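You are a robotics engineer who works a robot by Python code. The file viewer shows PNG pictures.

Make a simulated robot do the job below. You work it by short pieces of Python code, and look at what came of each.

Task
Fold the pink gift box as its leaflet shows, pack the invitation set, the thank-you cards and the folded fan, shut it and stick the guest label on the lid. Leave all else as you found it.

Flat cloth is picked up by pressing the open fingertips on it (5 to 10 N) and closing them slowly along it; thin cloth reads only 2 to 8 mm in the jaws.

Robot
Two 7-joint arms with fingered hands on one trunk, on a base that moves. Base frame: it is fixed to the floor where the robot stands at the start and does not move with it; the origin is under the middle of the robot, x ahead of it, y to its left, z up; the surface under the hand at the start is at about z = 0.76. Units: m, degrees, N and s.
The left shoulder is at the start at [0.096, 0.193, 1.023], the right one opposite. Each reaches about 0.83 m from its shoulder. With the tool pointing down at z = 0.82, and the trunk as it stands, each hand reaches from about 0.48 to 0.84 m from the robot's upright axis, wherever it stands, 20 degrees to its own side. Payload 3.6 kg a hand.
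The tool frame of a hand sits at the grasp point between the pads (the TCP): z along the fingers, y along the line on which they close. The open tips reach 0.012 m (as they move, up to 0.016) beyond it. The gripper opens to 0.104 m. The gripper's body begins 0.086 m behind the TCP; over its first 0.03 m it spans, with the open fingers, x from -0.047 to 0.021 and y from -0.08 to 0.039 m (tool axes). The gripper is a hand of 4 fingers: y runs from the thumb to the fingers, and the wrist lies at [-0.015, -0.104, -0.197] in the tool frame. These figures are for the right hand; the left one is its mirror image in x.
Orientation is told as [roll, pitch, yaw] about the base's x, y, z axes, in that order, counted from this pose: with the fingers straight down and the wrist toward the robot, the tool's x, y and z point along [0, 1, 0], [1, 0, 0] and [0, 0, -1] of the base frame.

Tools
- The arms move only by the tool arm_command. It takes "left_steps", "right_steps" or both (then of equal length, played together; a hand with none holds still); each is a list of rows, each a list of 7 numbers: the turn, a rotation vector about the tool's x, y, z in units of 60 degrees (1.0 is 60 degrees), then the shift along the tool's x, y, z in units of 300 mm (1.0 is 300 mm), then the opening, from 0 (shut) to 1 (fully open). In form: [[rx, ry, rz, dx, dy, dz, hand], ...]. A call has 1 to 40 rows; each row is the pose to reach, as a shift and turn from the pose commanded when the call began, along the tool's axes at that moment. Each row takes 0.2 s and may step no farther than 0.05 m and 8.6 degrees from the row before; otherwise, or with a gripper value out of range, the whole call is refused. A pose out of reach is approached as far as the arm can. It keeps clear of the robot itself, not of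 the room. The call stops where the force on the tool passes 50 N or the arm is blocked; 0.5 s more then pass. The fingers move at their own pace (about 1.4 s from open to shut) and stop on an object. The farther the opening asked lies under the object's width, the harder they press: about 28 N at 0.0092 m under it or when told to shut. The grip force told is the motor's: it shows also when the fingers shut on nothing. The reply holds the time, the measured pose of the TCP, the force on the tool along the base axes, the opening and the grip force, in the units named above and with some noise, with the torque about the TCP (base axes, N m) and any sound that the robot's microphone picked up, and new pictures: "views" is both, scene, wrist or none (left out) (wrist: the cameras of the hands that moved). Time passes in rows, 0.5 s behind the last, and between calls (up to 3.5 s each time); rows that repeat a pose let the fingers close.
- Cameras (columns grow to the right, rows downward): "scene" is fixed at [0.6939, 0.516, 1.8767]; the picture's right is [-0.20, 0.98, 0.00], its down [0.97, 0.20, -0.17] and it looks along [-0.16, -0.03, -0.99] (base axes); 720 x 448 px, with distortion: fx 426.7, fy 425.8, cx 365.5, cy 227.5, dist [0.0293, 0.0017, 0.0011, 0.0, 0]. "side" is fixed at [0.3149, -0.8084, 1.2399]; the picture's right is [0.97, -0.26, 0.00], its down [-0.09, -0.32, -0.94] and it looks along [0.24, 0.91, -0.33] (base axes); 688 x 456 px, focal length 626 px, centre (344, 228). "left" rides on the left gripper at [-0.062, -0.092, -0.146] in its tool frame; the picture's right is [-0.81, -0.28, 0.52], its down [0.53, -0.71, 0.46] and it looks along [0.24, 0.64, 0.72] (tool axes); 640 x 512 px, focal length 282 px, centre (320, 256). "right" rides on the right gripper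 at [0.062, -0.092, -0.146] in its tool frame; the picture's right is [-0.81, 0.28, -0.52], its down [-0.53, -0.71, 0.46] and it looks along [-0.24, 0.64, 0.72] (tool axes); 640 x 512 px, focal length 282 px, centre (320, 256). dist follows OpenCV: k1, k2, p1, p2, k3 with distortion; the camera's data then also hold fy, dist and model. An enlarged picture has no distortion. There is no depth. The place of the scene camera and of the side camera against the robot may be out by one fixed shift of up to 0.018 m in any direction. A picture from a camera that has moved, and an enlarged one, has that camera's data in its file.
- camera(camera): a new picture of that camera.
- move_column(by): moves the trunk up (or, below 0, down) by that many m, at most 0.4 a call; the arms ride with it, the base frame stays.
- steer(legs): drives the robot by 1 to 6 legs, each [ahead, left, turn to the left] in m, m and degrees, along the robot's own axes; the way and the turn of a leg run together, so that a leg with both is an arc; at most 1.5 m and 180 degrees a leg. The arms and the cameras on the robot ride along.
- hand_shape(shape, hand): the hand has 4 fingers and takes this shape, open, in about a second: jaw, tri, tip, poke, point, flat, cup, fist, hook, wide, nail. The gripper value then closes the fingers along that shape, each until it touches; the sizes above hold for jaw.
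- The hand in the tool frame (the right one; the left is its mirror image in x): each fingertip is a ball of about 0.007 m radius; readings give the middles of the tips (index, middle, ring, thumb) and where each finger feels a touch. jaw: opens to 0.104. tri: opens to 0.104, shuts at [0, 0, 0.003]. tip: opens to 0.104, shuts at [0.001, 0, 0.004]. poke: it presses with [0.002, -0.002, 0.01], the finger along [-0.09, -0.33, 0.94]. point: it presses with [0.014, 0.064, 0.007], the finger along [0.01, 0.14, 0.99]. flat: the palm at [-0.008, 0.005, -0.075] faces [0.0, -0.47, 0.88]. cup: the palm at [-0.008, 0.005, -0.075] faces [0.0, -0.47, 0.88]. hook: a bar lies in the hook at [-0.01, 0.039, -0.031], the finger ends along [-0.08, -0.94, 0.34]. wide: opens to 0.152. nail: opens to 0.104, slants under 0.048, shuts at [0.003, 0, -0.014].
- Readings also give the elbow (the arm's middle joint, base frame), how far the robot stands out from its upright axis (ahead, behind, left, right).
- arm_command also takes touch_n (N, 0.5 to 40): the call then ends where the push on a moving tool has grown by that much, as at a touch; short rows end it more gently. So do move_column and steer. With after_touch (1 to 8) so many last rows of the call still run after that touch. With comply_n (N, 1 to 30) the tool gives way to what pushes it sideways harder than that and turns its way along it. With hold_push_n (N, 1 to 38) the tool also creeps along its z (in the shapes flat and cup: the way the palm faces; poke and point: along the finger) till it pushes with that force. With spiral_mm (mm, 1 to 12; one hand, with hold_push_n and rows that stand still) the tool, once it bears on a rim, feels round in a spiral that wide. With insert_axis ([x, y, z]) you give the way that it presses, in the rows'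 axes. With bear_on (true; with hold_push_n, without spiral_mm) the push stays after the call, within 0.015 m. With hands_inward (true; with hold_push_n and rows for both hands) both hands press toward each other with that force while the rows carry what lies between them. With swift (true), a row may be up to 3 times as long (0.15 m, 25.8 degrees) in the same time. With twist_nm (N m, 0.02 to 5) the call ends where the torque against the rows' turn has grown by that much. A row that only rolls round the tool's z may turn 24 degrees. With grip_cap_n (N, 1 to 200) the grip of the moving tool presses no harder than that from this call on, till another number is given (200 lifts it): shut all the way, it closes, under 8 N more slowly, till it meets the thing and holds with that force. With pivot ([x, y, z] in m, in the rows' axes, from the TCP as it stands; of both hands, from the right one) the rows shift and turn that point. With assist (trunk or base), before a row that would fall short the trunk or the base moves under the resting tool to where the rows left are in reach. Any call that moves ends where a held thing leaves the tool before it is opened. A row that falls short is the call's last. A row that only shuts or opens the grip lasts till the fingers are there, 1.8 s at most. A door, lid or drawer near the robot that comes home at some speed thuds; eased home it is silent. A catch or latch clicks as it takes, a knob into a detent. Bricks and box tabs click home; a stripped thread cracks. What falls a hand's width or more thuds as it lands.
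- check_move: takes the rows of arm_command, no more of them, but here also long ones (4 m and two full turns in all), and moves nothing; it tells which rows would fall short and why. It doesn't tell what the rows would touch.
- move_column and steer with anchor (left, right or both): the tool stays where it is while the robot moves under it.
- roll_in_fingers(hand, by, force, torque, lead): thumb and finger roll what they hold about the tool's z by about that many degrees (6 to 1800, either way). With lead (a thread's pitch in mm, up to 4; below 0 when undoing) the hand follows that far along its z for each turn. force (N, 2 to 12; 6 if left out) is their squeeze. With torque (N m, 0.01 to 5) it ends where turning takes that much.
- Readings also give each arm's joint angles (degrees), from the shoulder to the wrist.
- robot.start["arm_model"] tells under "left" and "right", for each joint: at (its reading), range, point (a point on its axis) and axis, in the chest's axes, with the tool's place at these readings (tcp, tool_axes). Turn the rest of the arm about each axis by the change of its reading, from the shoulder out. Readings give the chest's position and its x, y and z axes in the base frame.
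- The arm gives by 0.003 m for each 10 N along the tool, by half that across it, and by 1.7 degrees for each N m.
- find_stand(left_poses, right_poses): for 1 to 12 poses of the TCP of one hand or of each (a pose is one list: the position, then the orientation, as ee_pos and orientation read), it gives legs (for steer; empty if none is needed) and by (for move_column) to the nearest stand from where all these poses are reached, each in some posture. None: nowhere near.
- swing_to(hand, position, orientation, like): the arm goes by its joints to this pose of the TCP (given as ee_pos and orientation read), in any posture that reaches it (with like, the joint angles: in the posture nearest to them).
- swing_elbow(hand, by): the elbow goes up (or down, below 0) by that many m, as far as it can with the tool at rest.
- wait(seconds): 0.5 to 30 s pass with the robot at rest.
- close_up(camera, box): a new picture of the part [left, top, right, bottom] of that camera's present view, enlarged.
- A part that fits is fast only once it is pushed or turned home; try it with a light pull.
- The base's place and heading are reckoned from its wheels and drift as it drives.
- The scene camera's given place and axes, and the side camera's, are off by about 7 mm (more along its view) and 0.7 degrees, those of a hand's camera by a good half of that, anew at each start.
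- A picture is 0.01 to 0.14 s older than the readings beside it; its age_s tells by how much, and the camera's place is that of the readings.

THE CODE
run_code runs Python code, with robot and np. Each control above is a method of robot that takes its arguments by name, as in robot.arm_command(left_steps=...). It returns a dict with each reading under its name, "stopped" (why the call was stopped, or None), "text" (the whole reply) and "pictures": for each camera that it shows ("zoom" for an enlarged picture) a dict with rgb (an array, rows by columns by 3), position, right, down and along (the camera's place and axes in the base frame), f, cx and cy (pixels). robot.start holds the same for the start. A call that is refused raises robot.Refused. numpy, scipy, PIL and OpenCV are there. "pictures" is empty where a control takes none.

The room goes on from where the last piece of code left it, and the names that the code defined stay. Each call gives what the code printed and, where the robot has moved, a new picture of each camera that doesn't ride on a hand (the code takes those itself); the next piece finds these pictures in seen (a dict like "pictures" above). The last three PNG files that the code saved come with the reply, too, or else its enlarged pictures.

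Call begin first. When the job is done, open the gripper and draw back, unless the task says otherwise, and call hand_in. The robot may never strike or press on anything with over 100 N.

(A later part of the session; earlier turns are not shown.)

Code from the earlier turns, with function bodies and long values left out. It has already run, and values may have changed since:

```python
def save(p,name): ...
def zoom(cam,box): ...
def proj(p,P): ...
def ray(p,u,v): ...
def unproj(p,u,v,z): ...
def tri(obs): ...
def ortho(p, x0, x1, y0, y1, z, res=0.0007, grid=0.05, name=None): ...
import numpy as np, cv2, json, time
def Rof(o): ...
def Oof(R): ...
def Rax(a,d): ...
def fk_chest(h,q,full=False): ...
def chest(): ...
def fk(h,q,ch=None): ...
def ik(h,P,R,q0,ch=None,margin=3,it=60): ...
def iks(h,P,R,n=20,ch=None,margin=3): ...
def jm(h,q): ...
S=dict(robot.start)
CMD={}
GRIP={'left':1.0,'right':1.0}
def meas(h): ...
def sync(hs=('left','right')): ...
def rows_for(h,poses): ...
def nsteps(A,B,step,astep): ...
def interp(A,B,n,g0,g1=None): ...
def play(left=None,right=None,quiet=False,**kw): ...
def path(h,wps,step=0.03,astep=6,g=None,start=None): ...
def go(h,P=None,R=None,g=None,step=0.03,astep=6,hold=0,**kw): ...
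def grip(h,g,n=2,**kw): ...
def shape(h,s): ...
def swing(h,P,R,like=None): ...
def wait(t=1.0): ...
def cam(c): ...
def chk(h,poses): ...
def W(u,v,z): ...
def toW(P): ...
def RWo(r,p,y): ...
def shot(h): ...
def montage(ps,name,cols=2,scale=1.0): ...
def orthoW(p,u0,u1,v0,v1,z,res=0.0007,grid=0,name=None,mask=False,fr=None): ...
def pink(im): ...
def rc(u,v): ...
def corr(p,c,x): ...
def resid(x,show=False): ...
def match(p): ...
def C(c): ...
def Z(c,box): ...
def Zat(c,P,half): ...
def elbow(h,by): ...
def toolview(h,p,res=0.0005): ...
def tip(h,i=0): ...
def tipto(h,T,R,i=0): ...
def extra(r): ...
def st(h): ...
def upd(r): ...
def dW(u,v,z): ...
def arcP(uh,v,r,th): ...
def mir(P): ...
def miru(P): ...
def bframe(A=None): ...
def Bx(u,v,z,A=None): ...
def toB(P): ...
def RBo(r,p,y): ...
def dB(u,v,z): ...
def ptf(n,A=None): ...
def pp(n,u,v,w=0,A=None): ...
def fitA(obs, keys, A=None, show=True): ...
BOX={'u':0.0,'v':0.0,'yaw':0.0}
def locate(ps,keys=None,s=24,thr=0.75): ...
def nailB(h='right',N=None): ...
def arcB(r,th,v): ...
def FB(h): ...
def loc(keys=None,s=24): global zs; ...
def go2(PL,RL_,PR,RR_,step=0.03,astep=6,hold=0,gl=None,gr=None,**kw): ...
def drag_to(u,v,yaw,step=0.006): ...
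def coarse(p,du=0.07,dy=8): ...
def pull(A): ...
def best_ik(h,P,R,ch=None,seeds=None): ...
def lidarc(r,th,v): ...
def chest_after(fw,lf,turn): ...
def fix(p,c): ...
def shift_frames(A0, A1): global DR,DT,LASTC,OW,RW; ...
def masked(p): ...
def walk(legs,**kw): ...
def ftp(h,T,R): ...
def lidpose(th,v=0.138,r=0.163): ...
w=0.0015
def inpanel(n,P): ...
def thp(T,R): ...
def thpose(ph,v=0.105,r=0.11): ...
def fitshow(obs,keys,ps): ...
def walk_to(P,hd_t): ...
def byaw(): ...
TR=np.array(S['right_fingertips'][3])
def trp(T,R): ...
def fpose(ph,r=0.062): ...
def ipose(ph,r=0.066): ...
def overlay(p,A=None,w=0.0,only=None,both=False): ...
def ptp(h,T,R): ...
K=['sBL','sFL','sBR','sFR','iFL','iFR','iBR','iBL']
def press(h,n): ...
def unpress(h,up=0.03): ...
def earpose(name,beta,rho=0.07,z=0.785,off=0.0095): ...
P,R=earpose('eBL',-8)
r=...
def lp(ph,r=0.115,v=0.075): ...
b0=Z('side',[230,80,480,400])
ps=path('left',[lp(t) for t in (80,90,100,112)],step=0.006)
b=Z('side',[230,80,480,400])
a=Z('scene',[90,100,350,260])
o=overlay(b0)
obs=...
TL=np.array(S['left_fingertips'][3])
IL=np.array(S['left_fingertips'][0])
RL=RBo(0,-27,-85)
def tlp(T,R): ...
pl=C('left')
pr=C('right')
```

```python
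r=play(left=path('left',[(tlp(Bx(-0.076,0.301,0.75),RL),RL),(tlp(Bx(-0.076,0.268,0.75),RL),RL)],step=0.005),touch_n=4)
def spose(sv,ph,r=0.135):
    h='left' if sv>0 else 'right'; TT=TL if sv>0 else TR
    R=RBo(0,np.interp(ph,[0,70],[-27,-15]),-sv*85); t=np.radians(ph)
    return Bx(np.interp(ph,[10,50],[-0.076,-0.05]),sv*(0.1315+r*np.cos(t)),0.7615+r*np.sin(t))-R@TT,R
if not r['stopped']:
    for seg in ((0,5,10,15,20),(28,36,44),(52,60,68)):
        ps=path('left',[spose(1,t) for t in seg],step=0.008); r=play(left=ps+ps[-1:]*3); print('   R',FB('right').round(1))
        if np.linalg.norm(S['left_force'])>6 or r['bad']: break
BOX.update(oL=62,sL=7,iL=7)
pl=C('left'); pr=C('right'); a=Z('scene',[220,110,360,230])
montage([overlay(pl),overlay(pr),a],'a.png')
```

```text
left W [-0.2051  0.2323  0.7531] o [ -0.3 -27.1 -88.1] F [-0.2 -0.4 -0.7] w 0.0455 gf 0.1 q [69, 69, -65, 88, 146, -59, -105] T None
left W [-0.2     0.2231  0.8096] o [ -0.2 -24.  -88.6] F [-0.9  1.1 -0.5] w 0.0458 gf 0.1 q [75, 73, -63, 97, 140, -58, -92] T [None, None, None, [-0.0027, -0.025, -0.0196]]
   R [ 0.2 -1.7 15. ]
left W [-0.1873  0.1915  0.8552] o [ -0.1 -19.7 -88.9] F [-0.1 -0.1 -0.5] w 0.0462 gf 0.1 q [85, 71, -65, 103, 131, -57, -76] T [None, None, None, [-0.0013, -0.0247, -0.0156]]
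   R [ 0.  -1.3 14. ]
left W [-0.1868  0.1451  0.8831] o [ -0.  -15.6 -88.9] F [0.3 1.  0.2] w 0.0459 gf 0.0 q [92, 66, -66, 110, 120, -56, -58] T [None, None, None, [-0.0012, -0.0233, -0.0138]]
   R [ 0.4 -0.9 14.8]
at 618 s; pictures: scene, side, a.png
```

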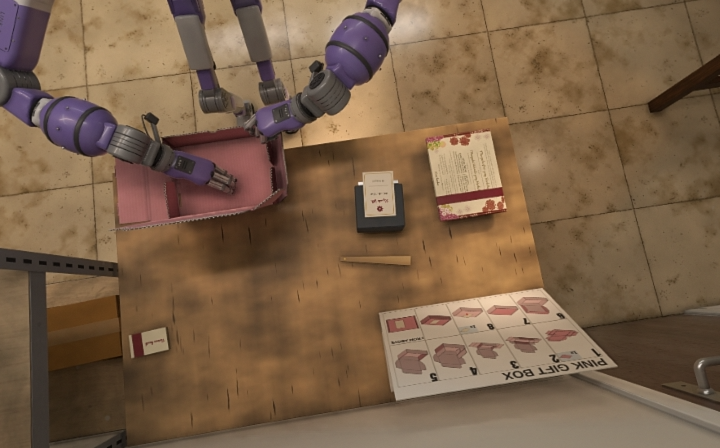

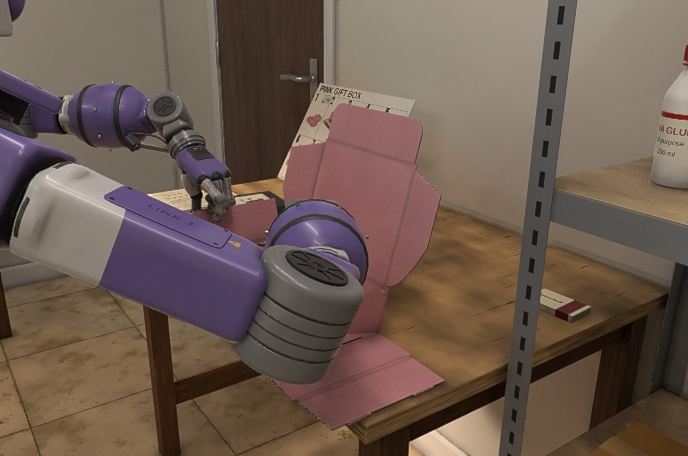

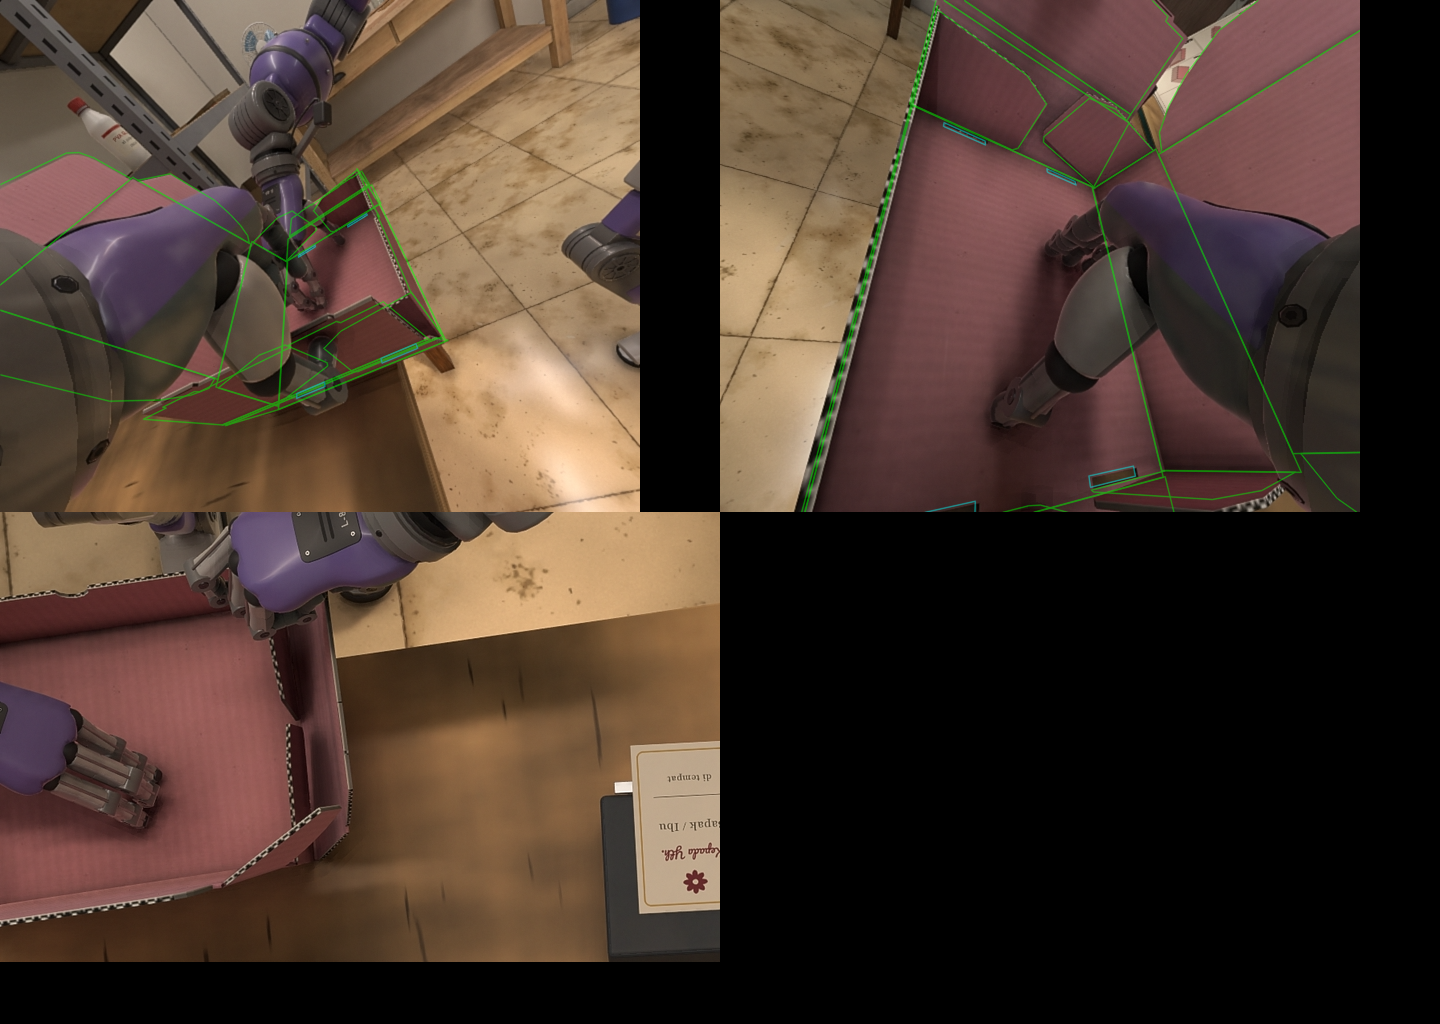

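```python
def sideP(sv,o,gam,u,rho,off=-0.0085):
    k='L' if sv>0 else 'R'; A=dict(BOX); A.update({'o'+k:o,'s'+k:gam/2,'i'+k:gam/2})
    return pp('i'+k,u,sv*(0.2125+rho),off,A)
def spose2(sv,o,gam):
    TT=TL if sv>0 else TR; R=RBo(0,-15,-sv*85)
    return sideP(sv,o,gam,-0.05,0.056)-R@TT,R
for seg in (((68,16),(76,16),(83,16)),((90,16),(90,26),(90,36),(90,44))):
    ps=path('left',[spose2(1,*t) for t in seg],step=0.006); r=play(left=ps+ps[-1:]*3); print('   R',FB('right').round(1))
    if np.linalg.norm(S['left_force'])>6 or r['bad']: break
BOX.update(oL=90,sL=22,iL=22)
pl=C('left'); pr=C('right'); a=Z('scene',[220,110,360,230])
montage([overlay(pl),overlay(pr),a],'a.png')
```

```text
left W [-0.1873  0.1031  0.8938] o [ -0.2 -15.  -88.8] F [-0.3  1.6 -0.4] w 0.0452 gf 0.1 q [96, 61, -68, 112, 115, -54, -49] T [None, None, None, [0.0022, -0.0243, -0.0077]]
   R [-0.  -2.3 15.1]
left W [-0.1923  0.0609  0.8866] o [ -0.3 -15.  -88.8] F [-1.3  3.1  1. ] w 0.0446 gf 0.1 q [96, 55, -70, 113, 108, -51, -41] T [None, None, None, [0.0027, -0.0257, -0.0057]]
   R [ 0.8 -2.4 15.1]
at 627 s; pictures: scene, side, a.png
```

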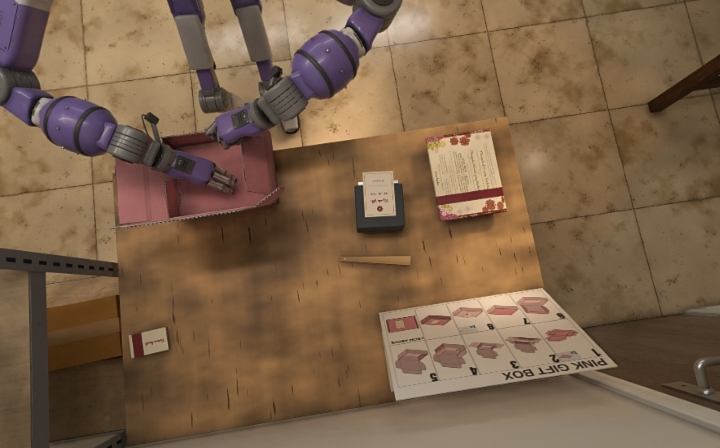

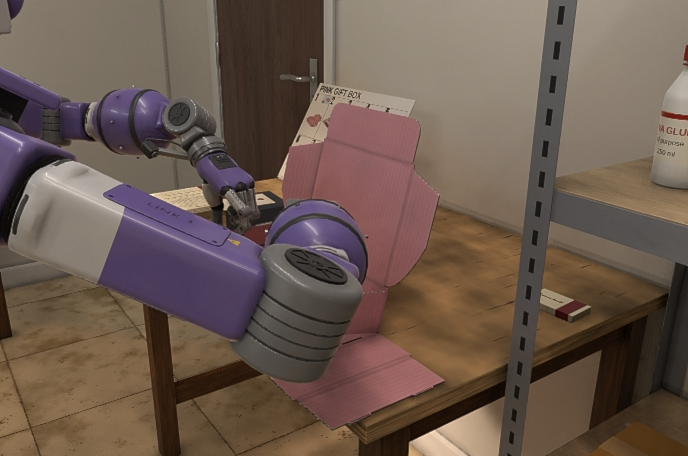

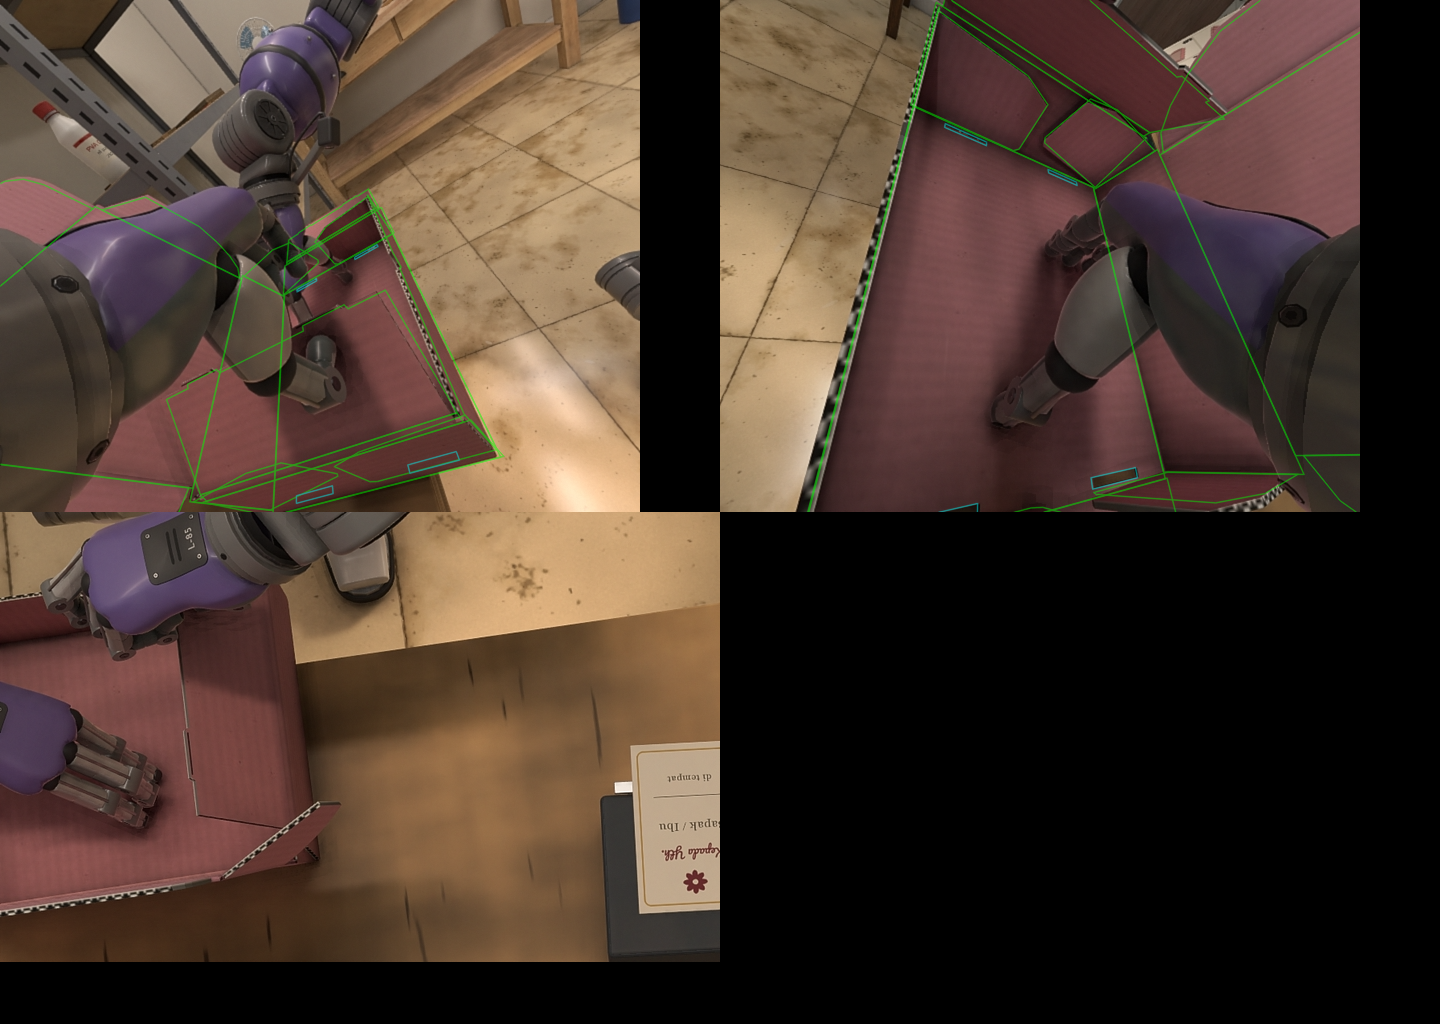

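```python
wait(3)
ps=path('left',[spose2(1,*t) for t in ((90,30),(85,20),(75,15),(65,12),(55,10),(46,10))],step=0.008); play(left=ps+ps[-1:]*3)
go('left',CMD['left'][0]+[0,0,0.06],step=0.015)
shape('left','jaw'); grip('left',0.6,n=4); wait(0.5); print(S['left_fingertips'])
BOX.update(oL=65,sL=10,iL=10)
pl=C('left'); pr=C('right'); a=Z('scene',[220,110,360,230])
montage([overlay(pl),overlay(pr),overlay(a)],'a.png')
```

```text
left W [-0.1832  0.1894  0.8581] o [ -0.2 -15.  -88.8] F [0.7 0.  0.3] w 0.046 gf 0.0 q [88, 70, -65, 105, 124, -59, -68] T [None, None, [0.0258, -0.0053, -0.0318], None]
left W [-0.1822  0.1889  0.9198] o [ -0.2 -15.  -88.8] F [-0.4 -0.   0.5] w 0.046 gf 0.1 q [96, 71, -64, 107, 126, -64, -61] T None
left W [-0.1819  0.1887  0.9195] o [ -0.2 -15.  -88.8] F [0.1 0.2 1.2] w 0.063 gf 0.1 q [96, 71, -64, 107, 126, -64, -61] T None
[[-0.0063, 0.0383, 0.0043], [0.0108, 0.0377, 0.0042], [0.0284, 0.039, -0.001], [-0.0004, -0.039, 0.0031]]
at 646 s; pictures: scene, side, a.png
```

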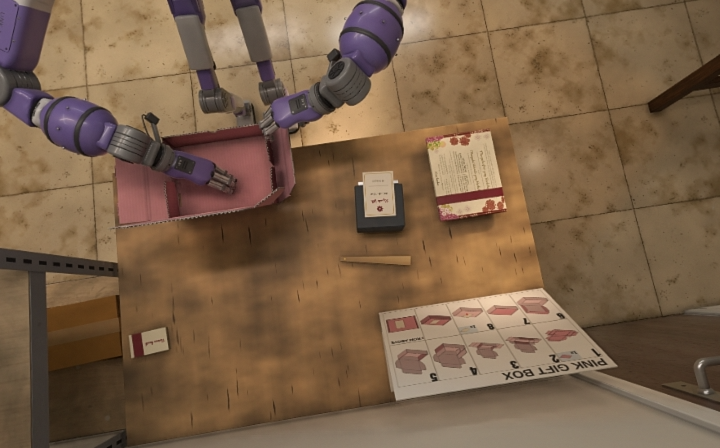

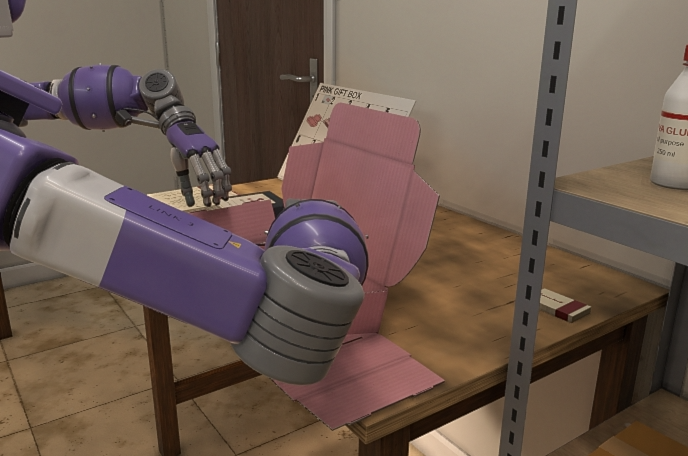

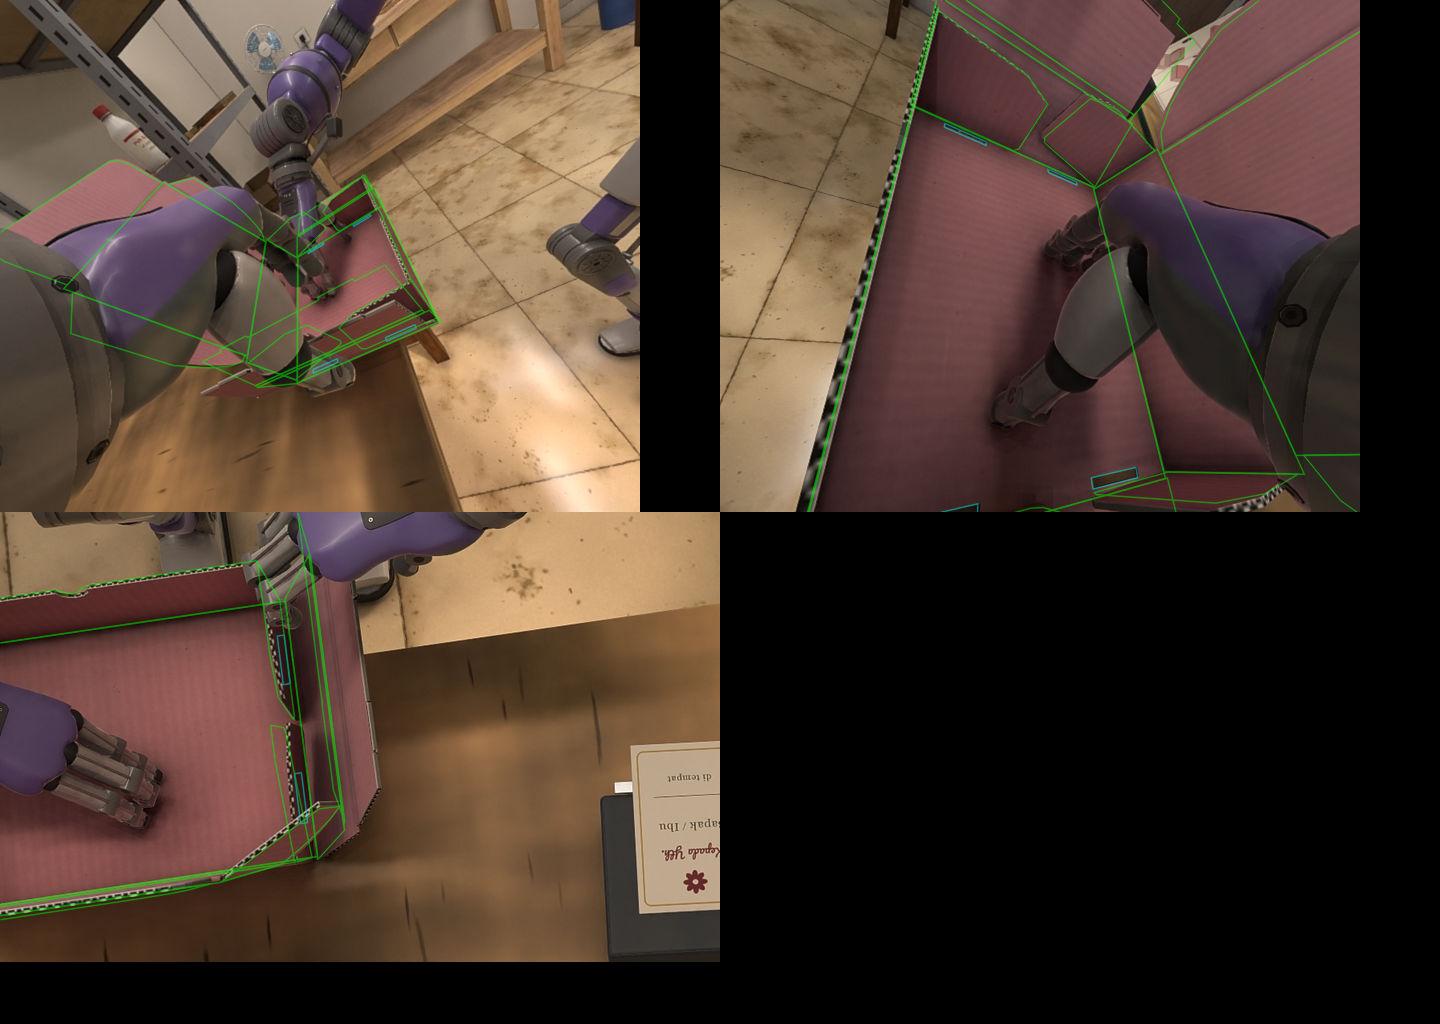

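```python
locate([masked(pr),a],['sBL','sFL','sBR','sFR'],s=12) 
def jawpose(sv,o,gam,u=-0.016,rho=0.055,gap=0.001,g=None,pitch=None):
    Fp=toB(sideP(sv,o,gam,u,rho,-0.0085))
    if g is None:
        Tp=np.array([u,sv*(0.1315+0.0085+gap),0.7615+np.interp(gam,[80,90,110,135,160,180],[0.061,0.058,0.048,0.034,0.022,0.019])])
        d=np.hypot(Fp[1]-Tp[1],Fp[2]-Tp[2]); pitch=-np.degrees(np.arctan2(Fp[2]-Tp[2],abs(Fp[1]-Tp[1]))); g=(d-0.0145)/0.104
    R=RBo(0,pitch,-sv*90)
    return Bx(*Fp)-R@np.array([0,g*0.052+0.007,0.004]),R,float(g)
for gam in (80,90,100,110,120,135,150,160,170,180):
    P,R,g=jawpose(1,90,gam); print(gam,toB(P),Oof(bframe()[1].T@R).round(1),round(g,3))
P,R,g=jawpose(1,45,8,g=0.6,pitch=-18)
play(left=path('left',[(P+[0,0,0.075],R),(P+[0,0,0.0],R)],step=0.015))
for seg in (((55,10),(65,14),(75,16),(83,18)),((90,20),(90,32),(90,44),(90,56),(90,66))):
    ps=path('left',[jawpose(1,*t,g=0.6,pitch=np.interp(t[1],[20,66],[-18,-27]))[:2] for t in seg],step=0.006); r=play(left=ps+ps[-1:]*3); print('   R',FB('right').round(1))
    if np.linalg.norm(S['left_force'])>7 or r['bad']: break
BOX.update(oL=90,sL=33,iL=33,B=80)
pl=C('left'); pr=C('right'); a=Z('scene',[220,110,360,230])
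montage([overlay(pl),overlay(pr),overlay(a)],'a.png')
```

```text
box [-150.4   -7.7   -3.5] n 3 [0.8 1.  0.4]
80 [-0.016   0.1093  0.8443] [ -0.  -28.5 -90. ] 0.591
90 [-0.016   0.1076  0.838 ] [ -0. -23. -90.] 0.586
100 [-0.016   0.1068  0.8305] [ -0. -19. -90.] 0.578
110 [-0.016   0.1069  0.823 ] [  0.  -15.4 -90. ] 0.557
120 [-0.016   0.1079  0.8153] [ -0.  -12.5 -90. ] 0.525
135 [-0.016   0.111   0.8044] [  0.   -9.1 -90. ] 0.453
150 [-0.016   0.1156  0.7951] [  0.   -6.3 -90. ] 0.355
160 [-0.016   0.1196  0.7897] [ -0.   -5.9 -90. ] 0.278
170 [-0.016   0.1237  0.7867] [  0.   -2.4 -90. ] 0.192
180 [-0.016   0.1283  0.7845] [  0.   0. -90.] 0.101
left W [-0.1495  0.2601  0.8506] o [ -0.1 -18.1 -93.7] F [ 0.5 -0.3 -0.2] w 0.0629 gf 0.1 q [88, 66, -63, 83, 133, -75, -87] T None
left W [-0.1566  0.1691  0.8941] o [ -0.1 -18.1 -93.7] F [-0.1  0.4  0.6] w 0.063 gf 0.0 q [94, 62, -64, 97, 128, -67, -69] T [None, [0.0114, 0.0519, -0.0003], None, None]
   R [-0.7 -1.8 15.2]
left W [-0.1595  0.1102  0.8603] o [ -0.2 -27.5 -93.6] F [-0.8  0.5  1.7] w 0.063 gf 0.1 q [86, 57, -64, 96, 132, -58, -76] T [None, [0.0081, 0.0374, 0.0127], None, None]
   R [-1.  -1.5 15.1]
at 662 s; pictures: scene, side, a.png
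```

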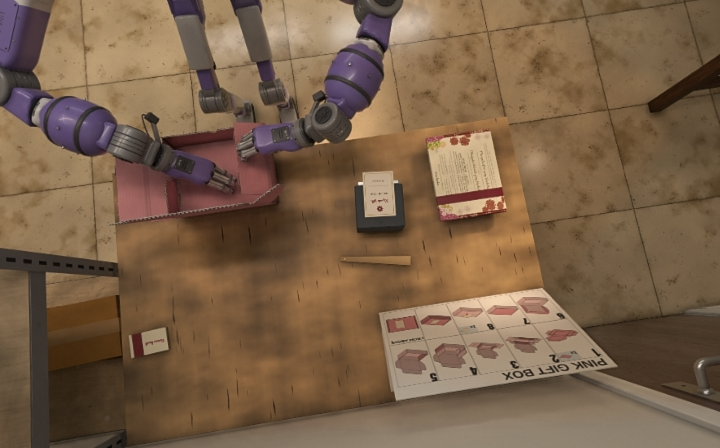

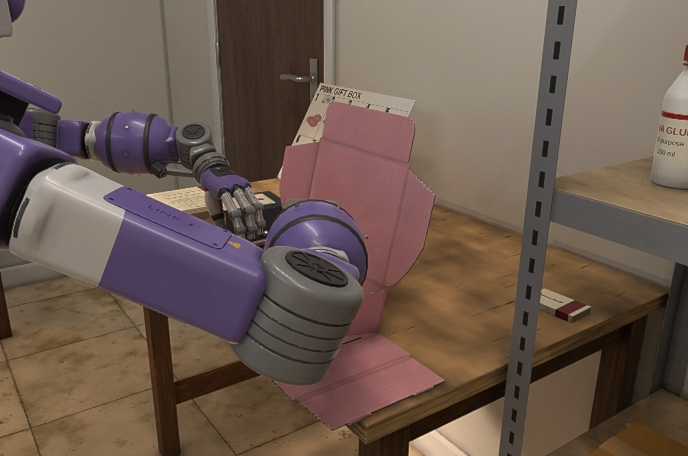

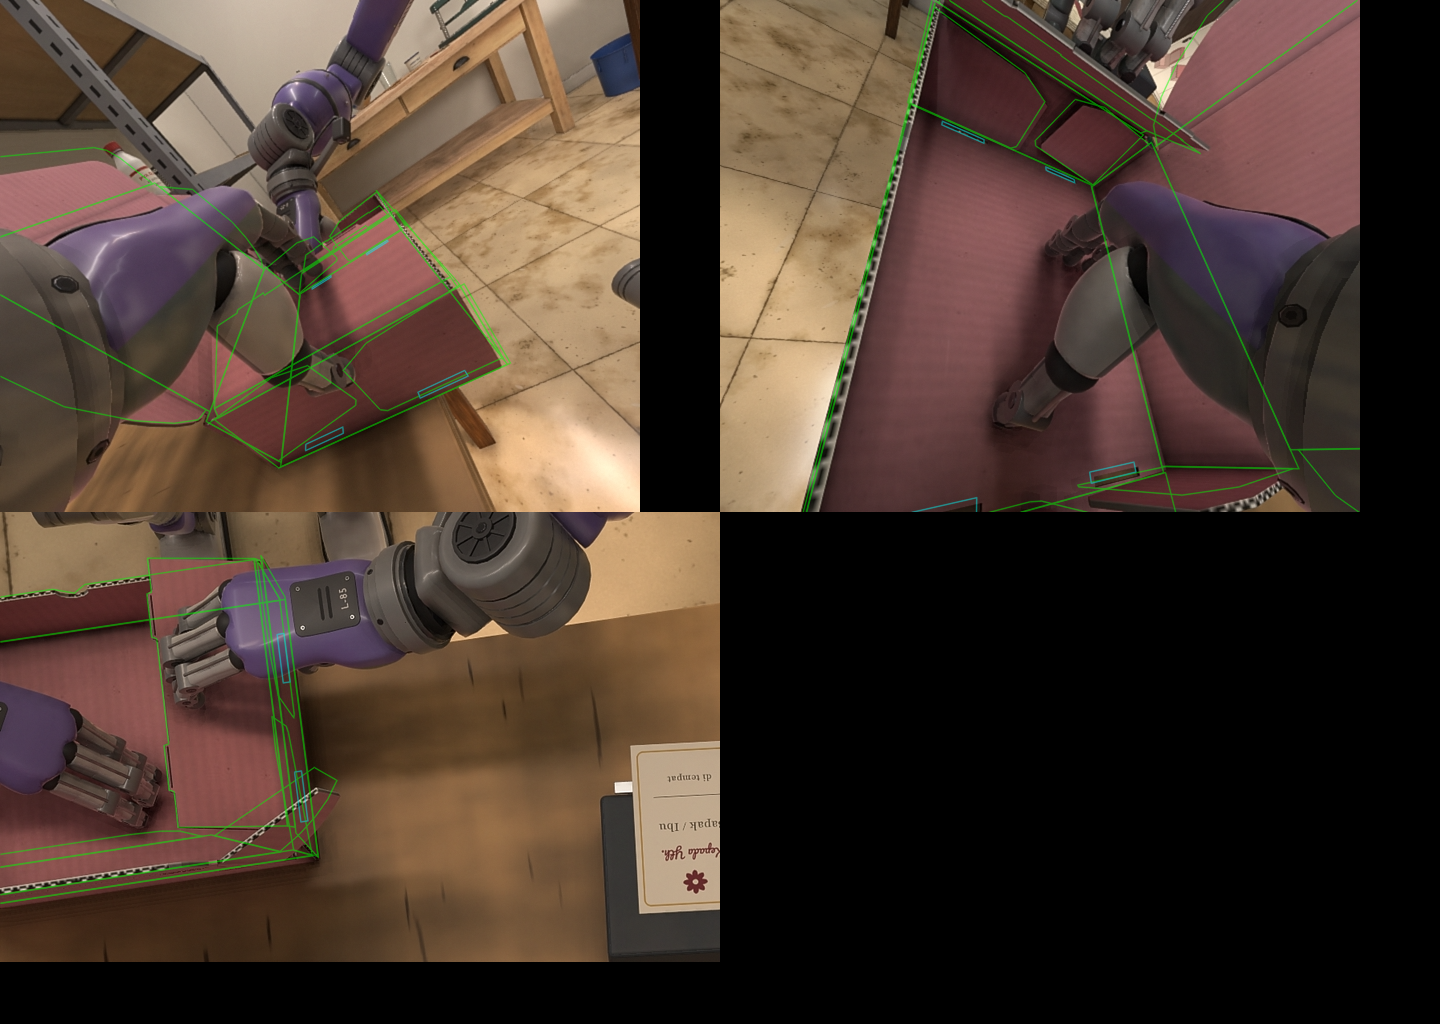

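```python
def rollto(sv,gams,lim=8,gap=0.001):
    h='left' if sv>0 else 'right'
    for gam in gams:
        P,R,g=jawpose(sv,90,gam,gap=gap); g0=GRIP[h]
        if abs(g-g0)<0.032: g=g0
        ps=path(h,[(P,R)],step=0.004,astep=3); ps+=[(P,R,g0),(P,R,g),(P,R,g),(P,R,g)]
        r=play(**{h:ps},quiet=True); T=S[h+'_touch']
        print(gam,'F',FB(h).round(1),'w',S[h+'_grip_width'],'gf',S[h+'_gripper_force'],'T',None if T is None else [t is not None for t in T],'other',FB('right' if sv>0 else 'left').round(1))
        if np.linalg.norm(S[h+'_force'])>lim or r['stopped']: return False
    return True
rollto(1,(76,84,92,100,108,116))
BOX.update(sL=58,iL=58,B=86)
pl=C('left'); pr=C('right'); a=Z('scene',[220,110,360,230])
montage([overlay(pl),overlay(pr),a],'a.png')
```

```text
76 F [-0.   0.4  2.4] w 0.0634 gf 0.1 T [False, True, False, False] other [-1.1 -0.6 15.2]
84 F [ 0.6 -1.1  1.9] w 0.0638 gf 0.0 T [False, True, False, False] other [-1.9 -1.9 14.9]
92 F [0.1 0.4 2.8] w 0.063 gf 0.0 T [False, True, False, False] other [-0.9 -1.2 15.4]
100 F [ 0.8 -0.1  1.2] w 0.0634 gf 0.1 T [False, True, False, False] other [-0.2 -1.  15.2]
108 F [-0.5 -0.1  1.8] w 0.0592 gf 0.0 T [False, True, False, False] other [-0.2 -0.8 15. ]
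116 F [-0.2 -1.2  1.2] w 0.0588 gf 0.1 T [False, True, False, False] other [-0.1 -1.4 16.1]
at 678 s; pictures: scene, side, a.png
```

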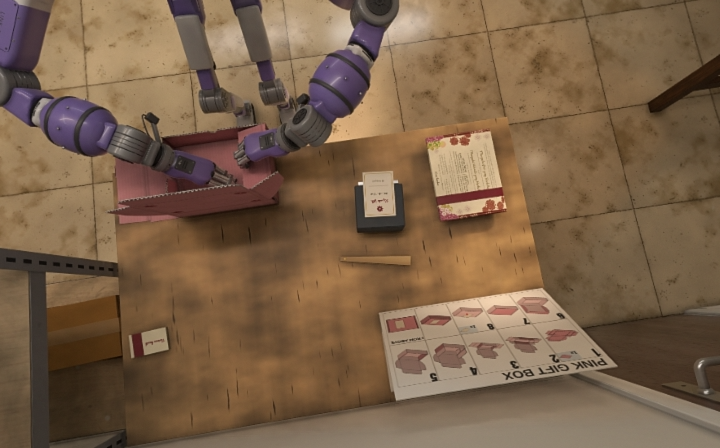

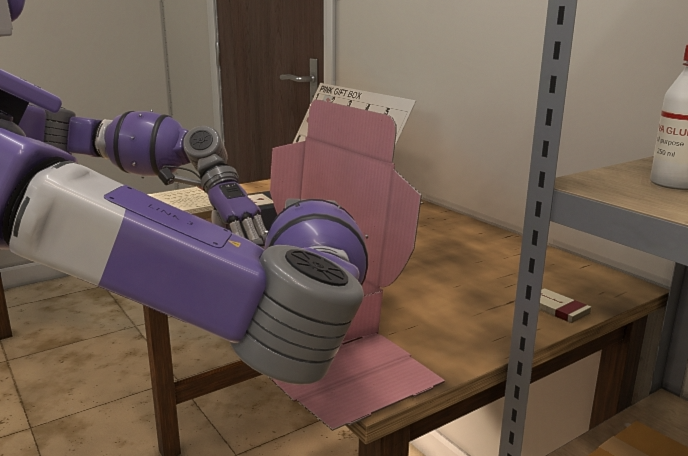

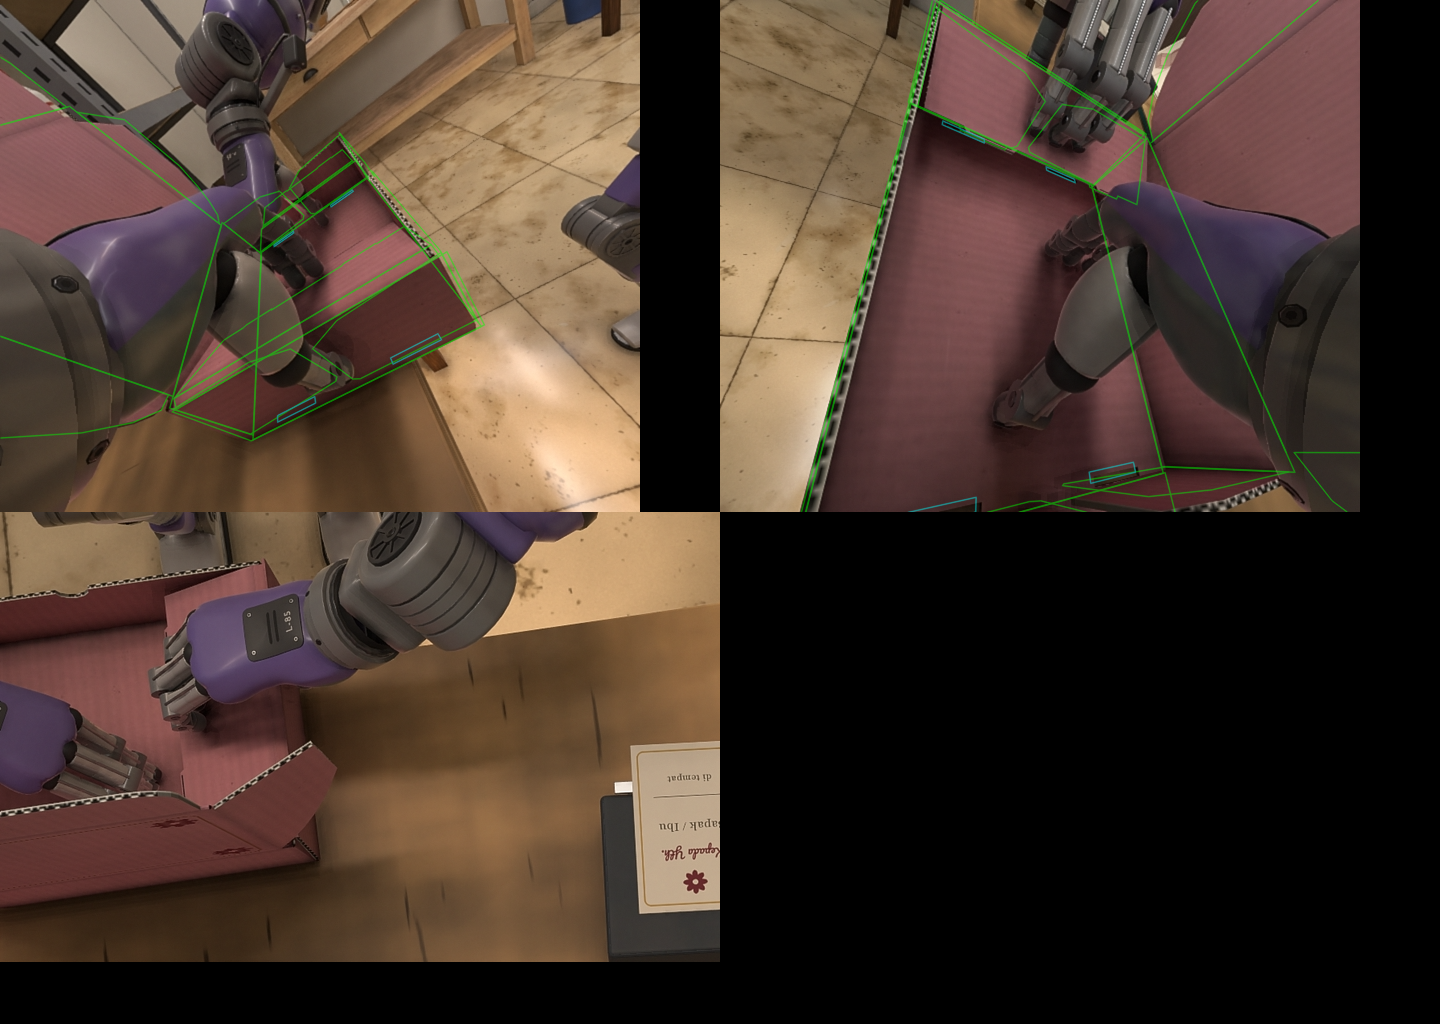

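```python
ok=rollto(1,(124,132,140,148,155,162,168,173,177,180),lim=12)
BOX.update(sL=90,iL=90,B=89)
pl=C('left'); pr=C('right'); a=Z('right',[170,60,430,268])
montage([overlay(pl),overlay(pr),a],'a.png')
```

```text
124 F [-0.4 -1.1  1. ] w 0.0532 gf 0.0 T [False, True, False, False] other [-1.2 -2.2 16. ]
132 F [ 0.3 -0.7  1.7] w 0.0498 gf 0.0 T [True, True, False, False] other [-0.5 -2.3 13.2]
140 F [-0.5  0.3  2.4] w 0.0427 gf 1.2 T [True, True, True, True] other [ 0.4 -1.  14.6]
  stopped: stopped in row 3 (left hand): the held thing left the tool; the commanded pose is now the measured one
148 F [ 0.4 -0.3  1.5] w 0.0449 gf 0.1 T [True, True, False, False] other [ 0.7 -1.1 13.9]
at 689 s; pictures: scene, side, a.png
```

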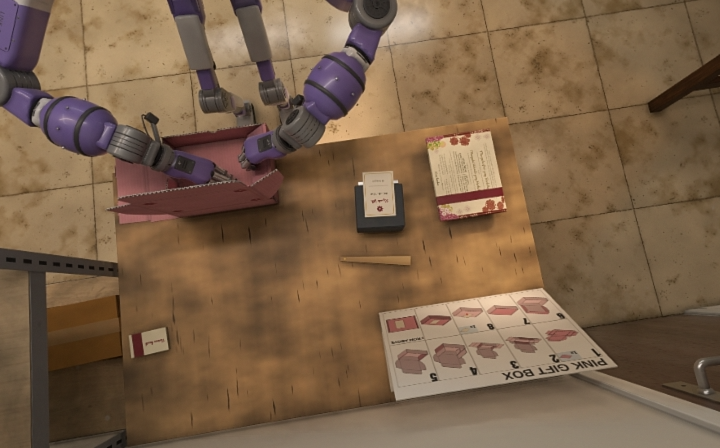

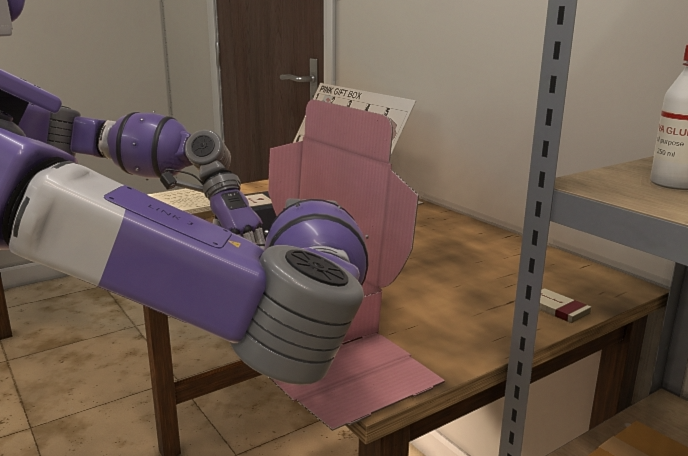

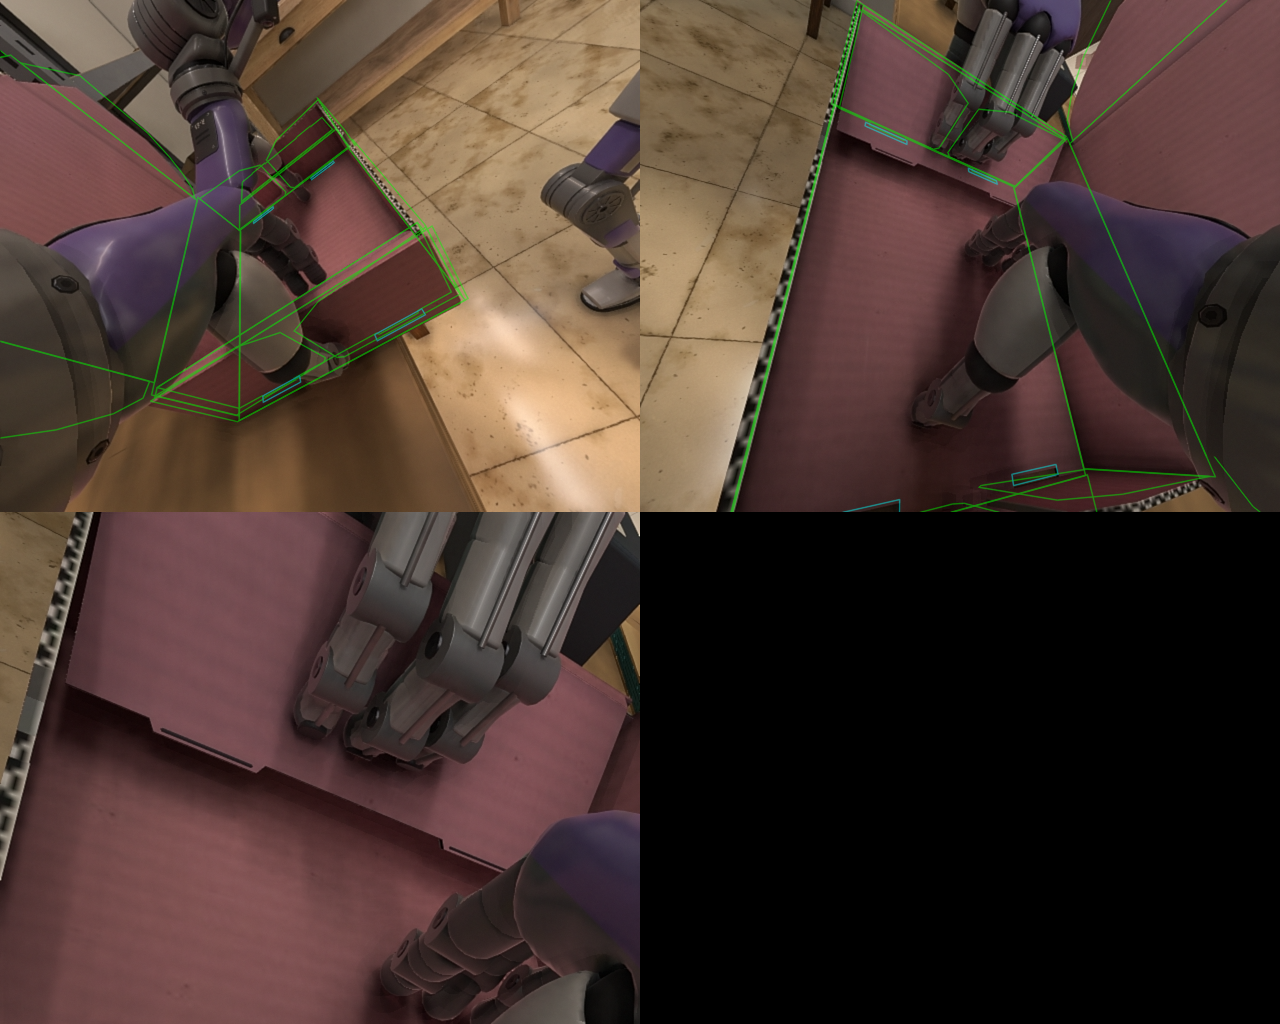

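```python
def rollto(sv,gams,lim=8,gap=0.001):
    h='left' if sv>0 else 'right'
    for gam in gams:
        for tr in range(3):
            P,R,g=jawpose(sv,90,gam,gap=gap); g0=GRIP[h]
            if abs(g-g0)<0.032: g=g0
            ps=path(h,[(P,R)],step=0.004,astep=3); ps+=[(P,R,g0),(P,R,g),(P,R,g),(P,R,g)]
            r=play(**{h:ps},quiet=True); T=S[h+'_touch']
            if r['stopped'] and 'left the tool' in r['stopped']: GRIP[h]=g0
            else: break
        print(gam,'F',FB(h).round(1),'w',S[h+'_grip_width'],'gf',S[h+'_gripper_force'],'T',None if T is None else [t is not None for t in T],'other',FB('right' if sv>0 else 'left').round(1))
        if np.linalg.norm(S[h+'_force'])>lim or r['stopped']: return False
    return True
GRIP['left']=0.42
ok=rollto(1,(148,155,162,168,173,177,180),lim=12,gap=0.0)
pl=C('left'); pr=C('right'); a=Z('right',[170,60,430,268])
montage([overlay(pr),a],'a.png')
```

```text
148 F [-0.7  0.6  1.6] w 0.0355 gf 1.0 T [True, True, False, True] other [-0.3 -0.6 15.2]
  stopped: stopped in row 3 (left hand): the held thing left the tool; the commanded pose is now the measured one
155 F [ 0.1 -1.   0.6] w 0.0309 gf 1.4 T [True, False, True, True] other [ 0.5 -0.8 14.4]
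  stopped: stopped in row 3 (left hand): the held thing left the tool; the commanded pose is now the measured one
162 F [-0.3 -2.5  0.7] w 0.0269 gf 2.1 T [True, False, True, True] other [-0.6 -0.4 15.1]
168 F [-0.  -4.   2.9] w 0.023 gf 6.7 T [True, True, True, True] other [-0.5  0.5 14.8]
173 F [-0.1 -5.9  6.6] w 0.0221 gf 19.5 T [True, True, True, True] other [-0.1  0.3 14. ]
177 F [ 0.7 -8.2  6.8] w 0.0202 gf 25.7 T [True, True, True, True] other [ 0.4  0.7 14.5]
180 F [-0.8 -8.5  6.9] w 0.0198 gf 23.7 T [True, True, True, True] other [ 0.8  0.  14.9]
at 711 s; pictures: scene, side, a.png
```

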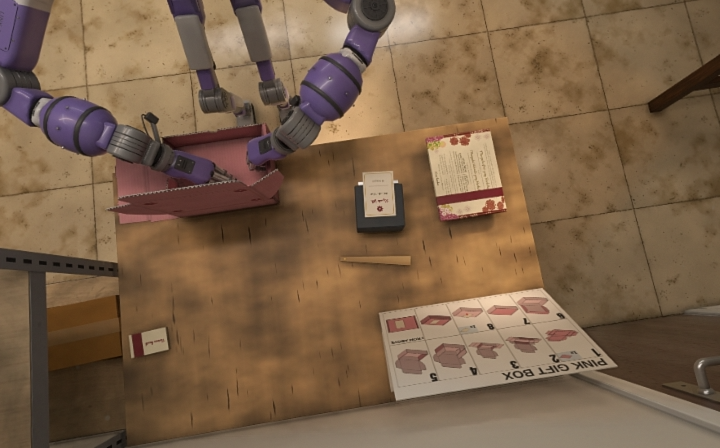

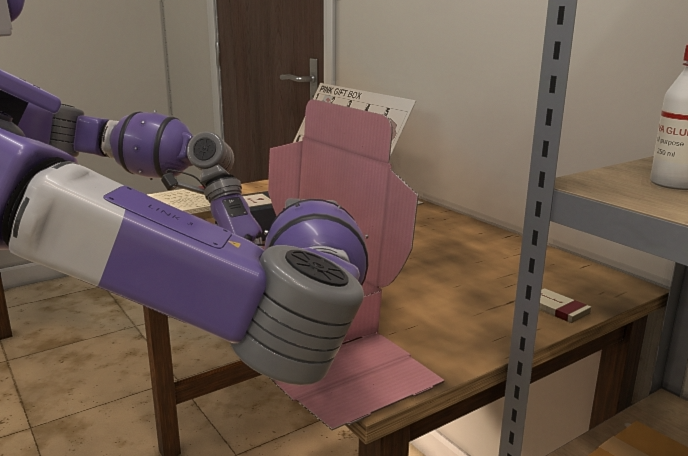

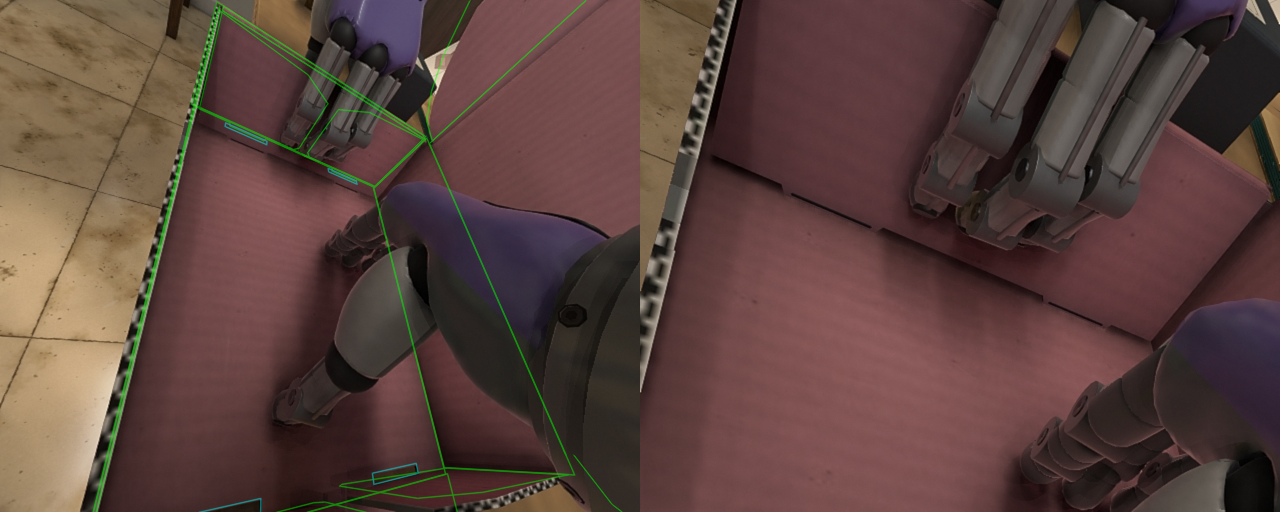

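```python
print(S['left_touch'],S['left_fingertips'])
upd(robot.arm_command(right_steps=[[0,0,0,0,0,0,1.0]]*8,hold_push_n=25,bear_on=True)); st('right')
for k in range(3):
    r=go('left',CMD['left'][0]+dB(0,-0.0005,0.0015),g=0.0,hold=4)
    if S['left_grip_width']<0.012: break
a=Z('right',[170,60,430,268]); b=Z('left',[100,180,500,500])
montage([a,b],'a.png')
```

```text
[[-0.0057, 0.0143, 0.0057], [0.0108, 0.0141, 0.004], [0.0274, 0.0138, 0.0016], [0.0004, -0.0081, 0.0011]] [[-0.0062, 0.018, 0.0044], [0.0113, 0.0188, 0.0023], [0.0282, 0.0178, -0.0006], [-0.0005, -0.0114, 0.0006]]
right W [-0.1491 -0.0412  0.7726] o [-0.6 -1.7 62.6] F [-1.  -0.8 25.9] w 0.0925 gf 0.1 q [90, 42, -76, 104, 70, -50, -7] T [None, [-0.0086, 0.0607, 0.0114], None, [0.0042, -0.0651, 0.0071]]
left W [-0.1594  0.1186  0.7895] o [  0.1  -0.5 -93.7] F [-1.6 -3.9  4.7] w 0.0194 gf 28.1 q [96, 51, -78, 99, 102, -59, -53] T [[-0.0059, 0.012, 0.0032], [0.01, 0.0127, 0.0034], [0.0275, 0.0104, -0.0002], [-0.0005, -0.0059, 0.0003]]
left W [-0.1591  0.1216  0.7887] o [ -0.1  -0.1 -93.5] F [1.6 0.9 0.2] w 0.012 gf 28.2 q [96, 51, -78, 99, 102, -59, -53] T [[-0.0087, 0.0059, 0.0022], [0.0095, 0.0066, 0.0017], [0.0281, 0.0071, -0.0009], [-0.0004, -0.0036, 0.0008]]
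left W [-0.1599  0.1221  0.7895] o [ -0.3  -0.1 -93.7] F [-3.8  2.3  1.3] w 0.0103 gf 27.8 q [96, 51, -78, 99, 102, -59, -53] T [[-0.0011, 0.0059, 0.0033], [0.0102, 0.0067, 0.0038], [0.0274, 0.0058, -0.002], [0.0011, -0.0034, 0.0008]]
at 721 s; pictures: scene, side, a.png
```

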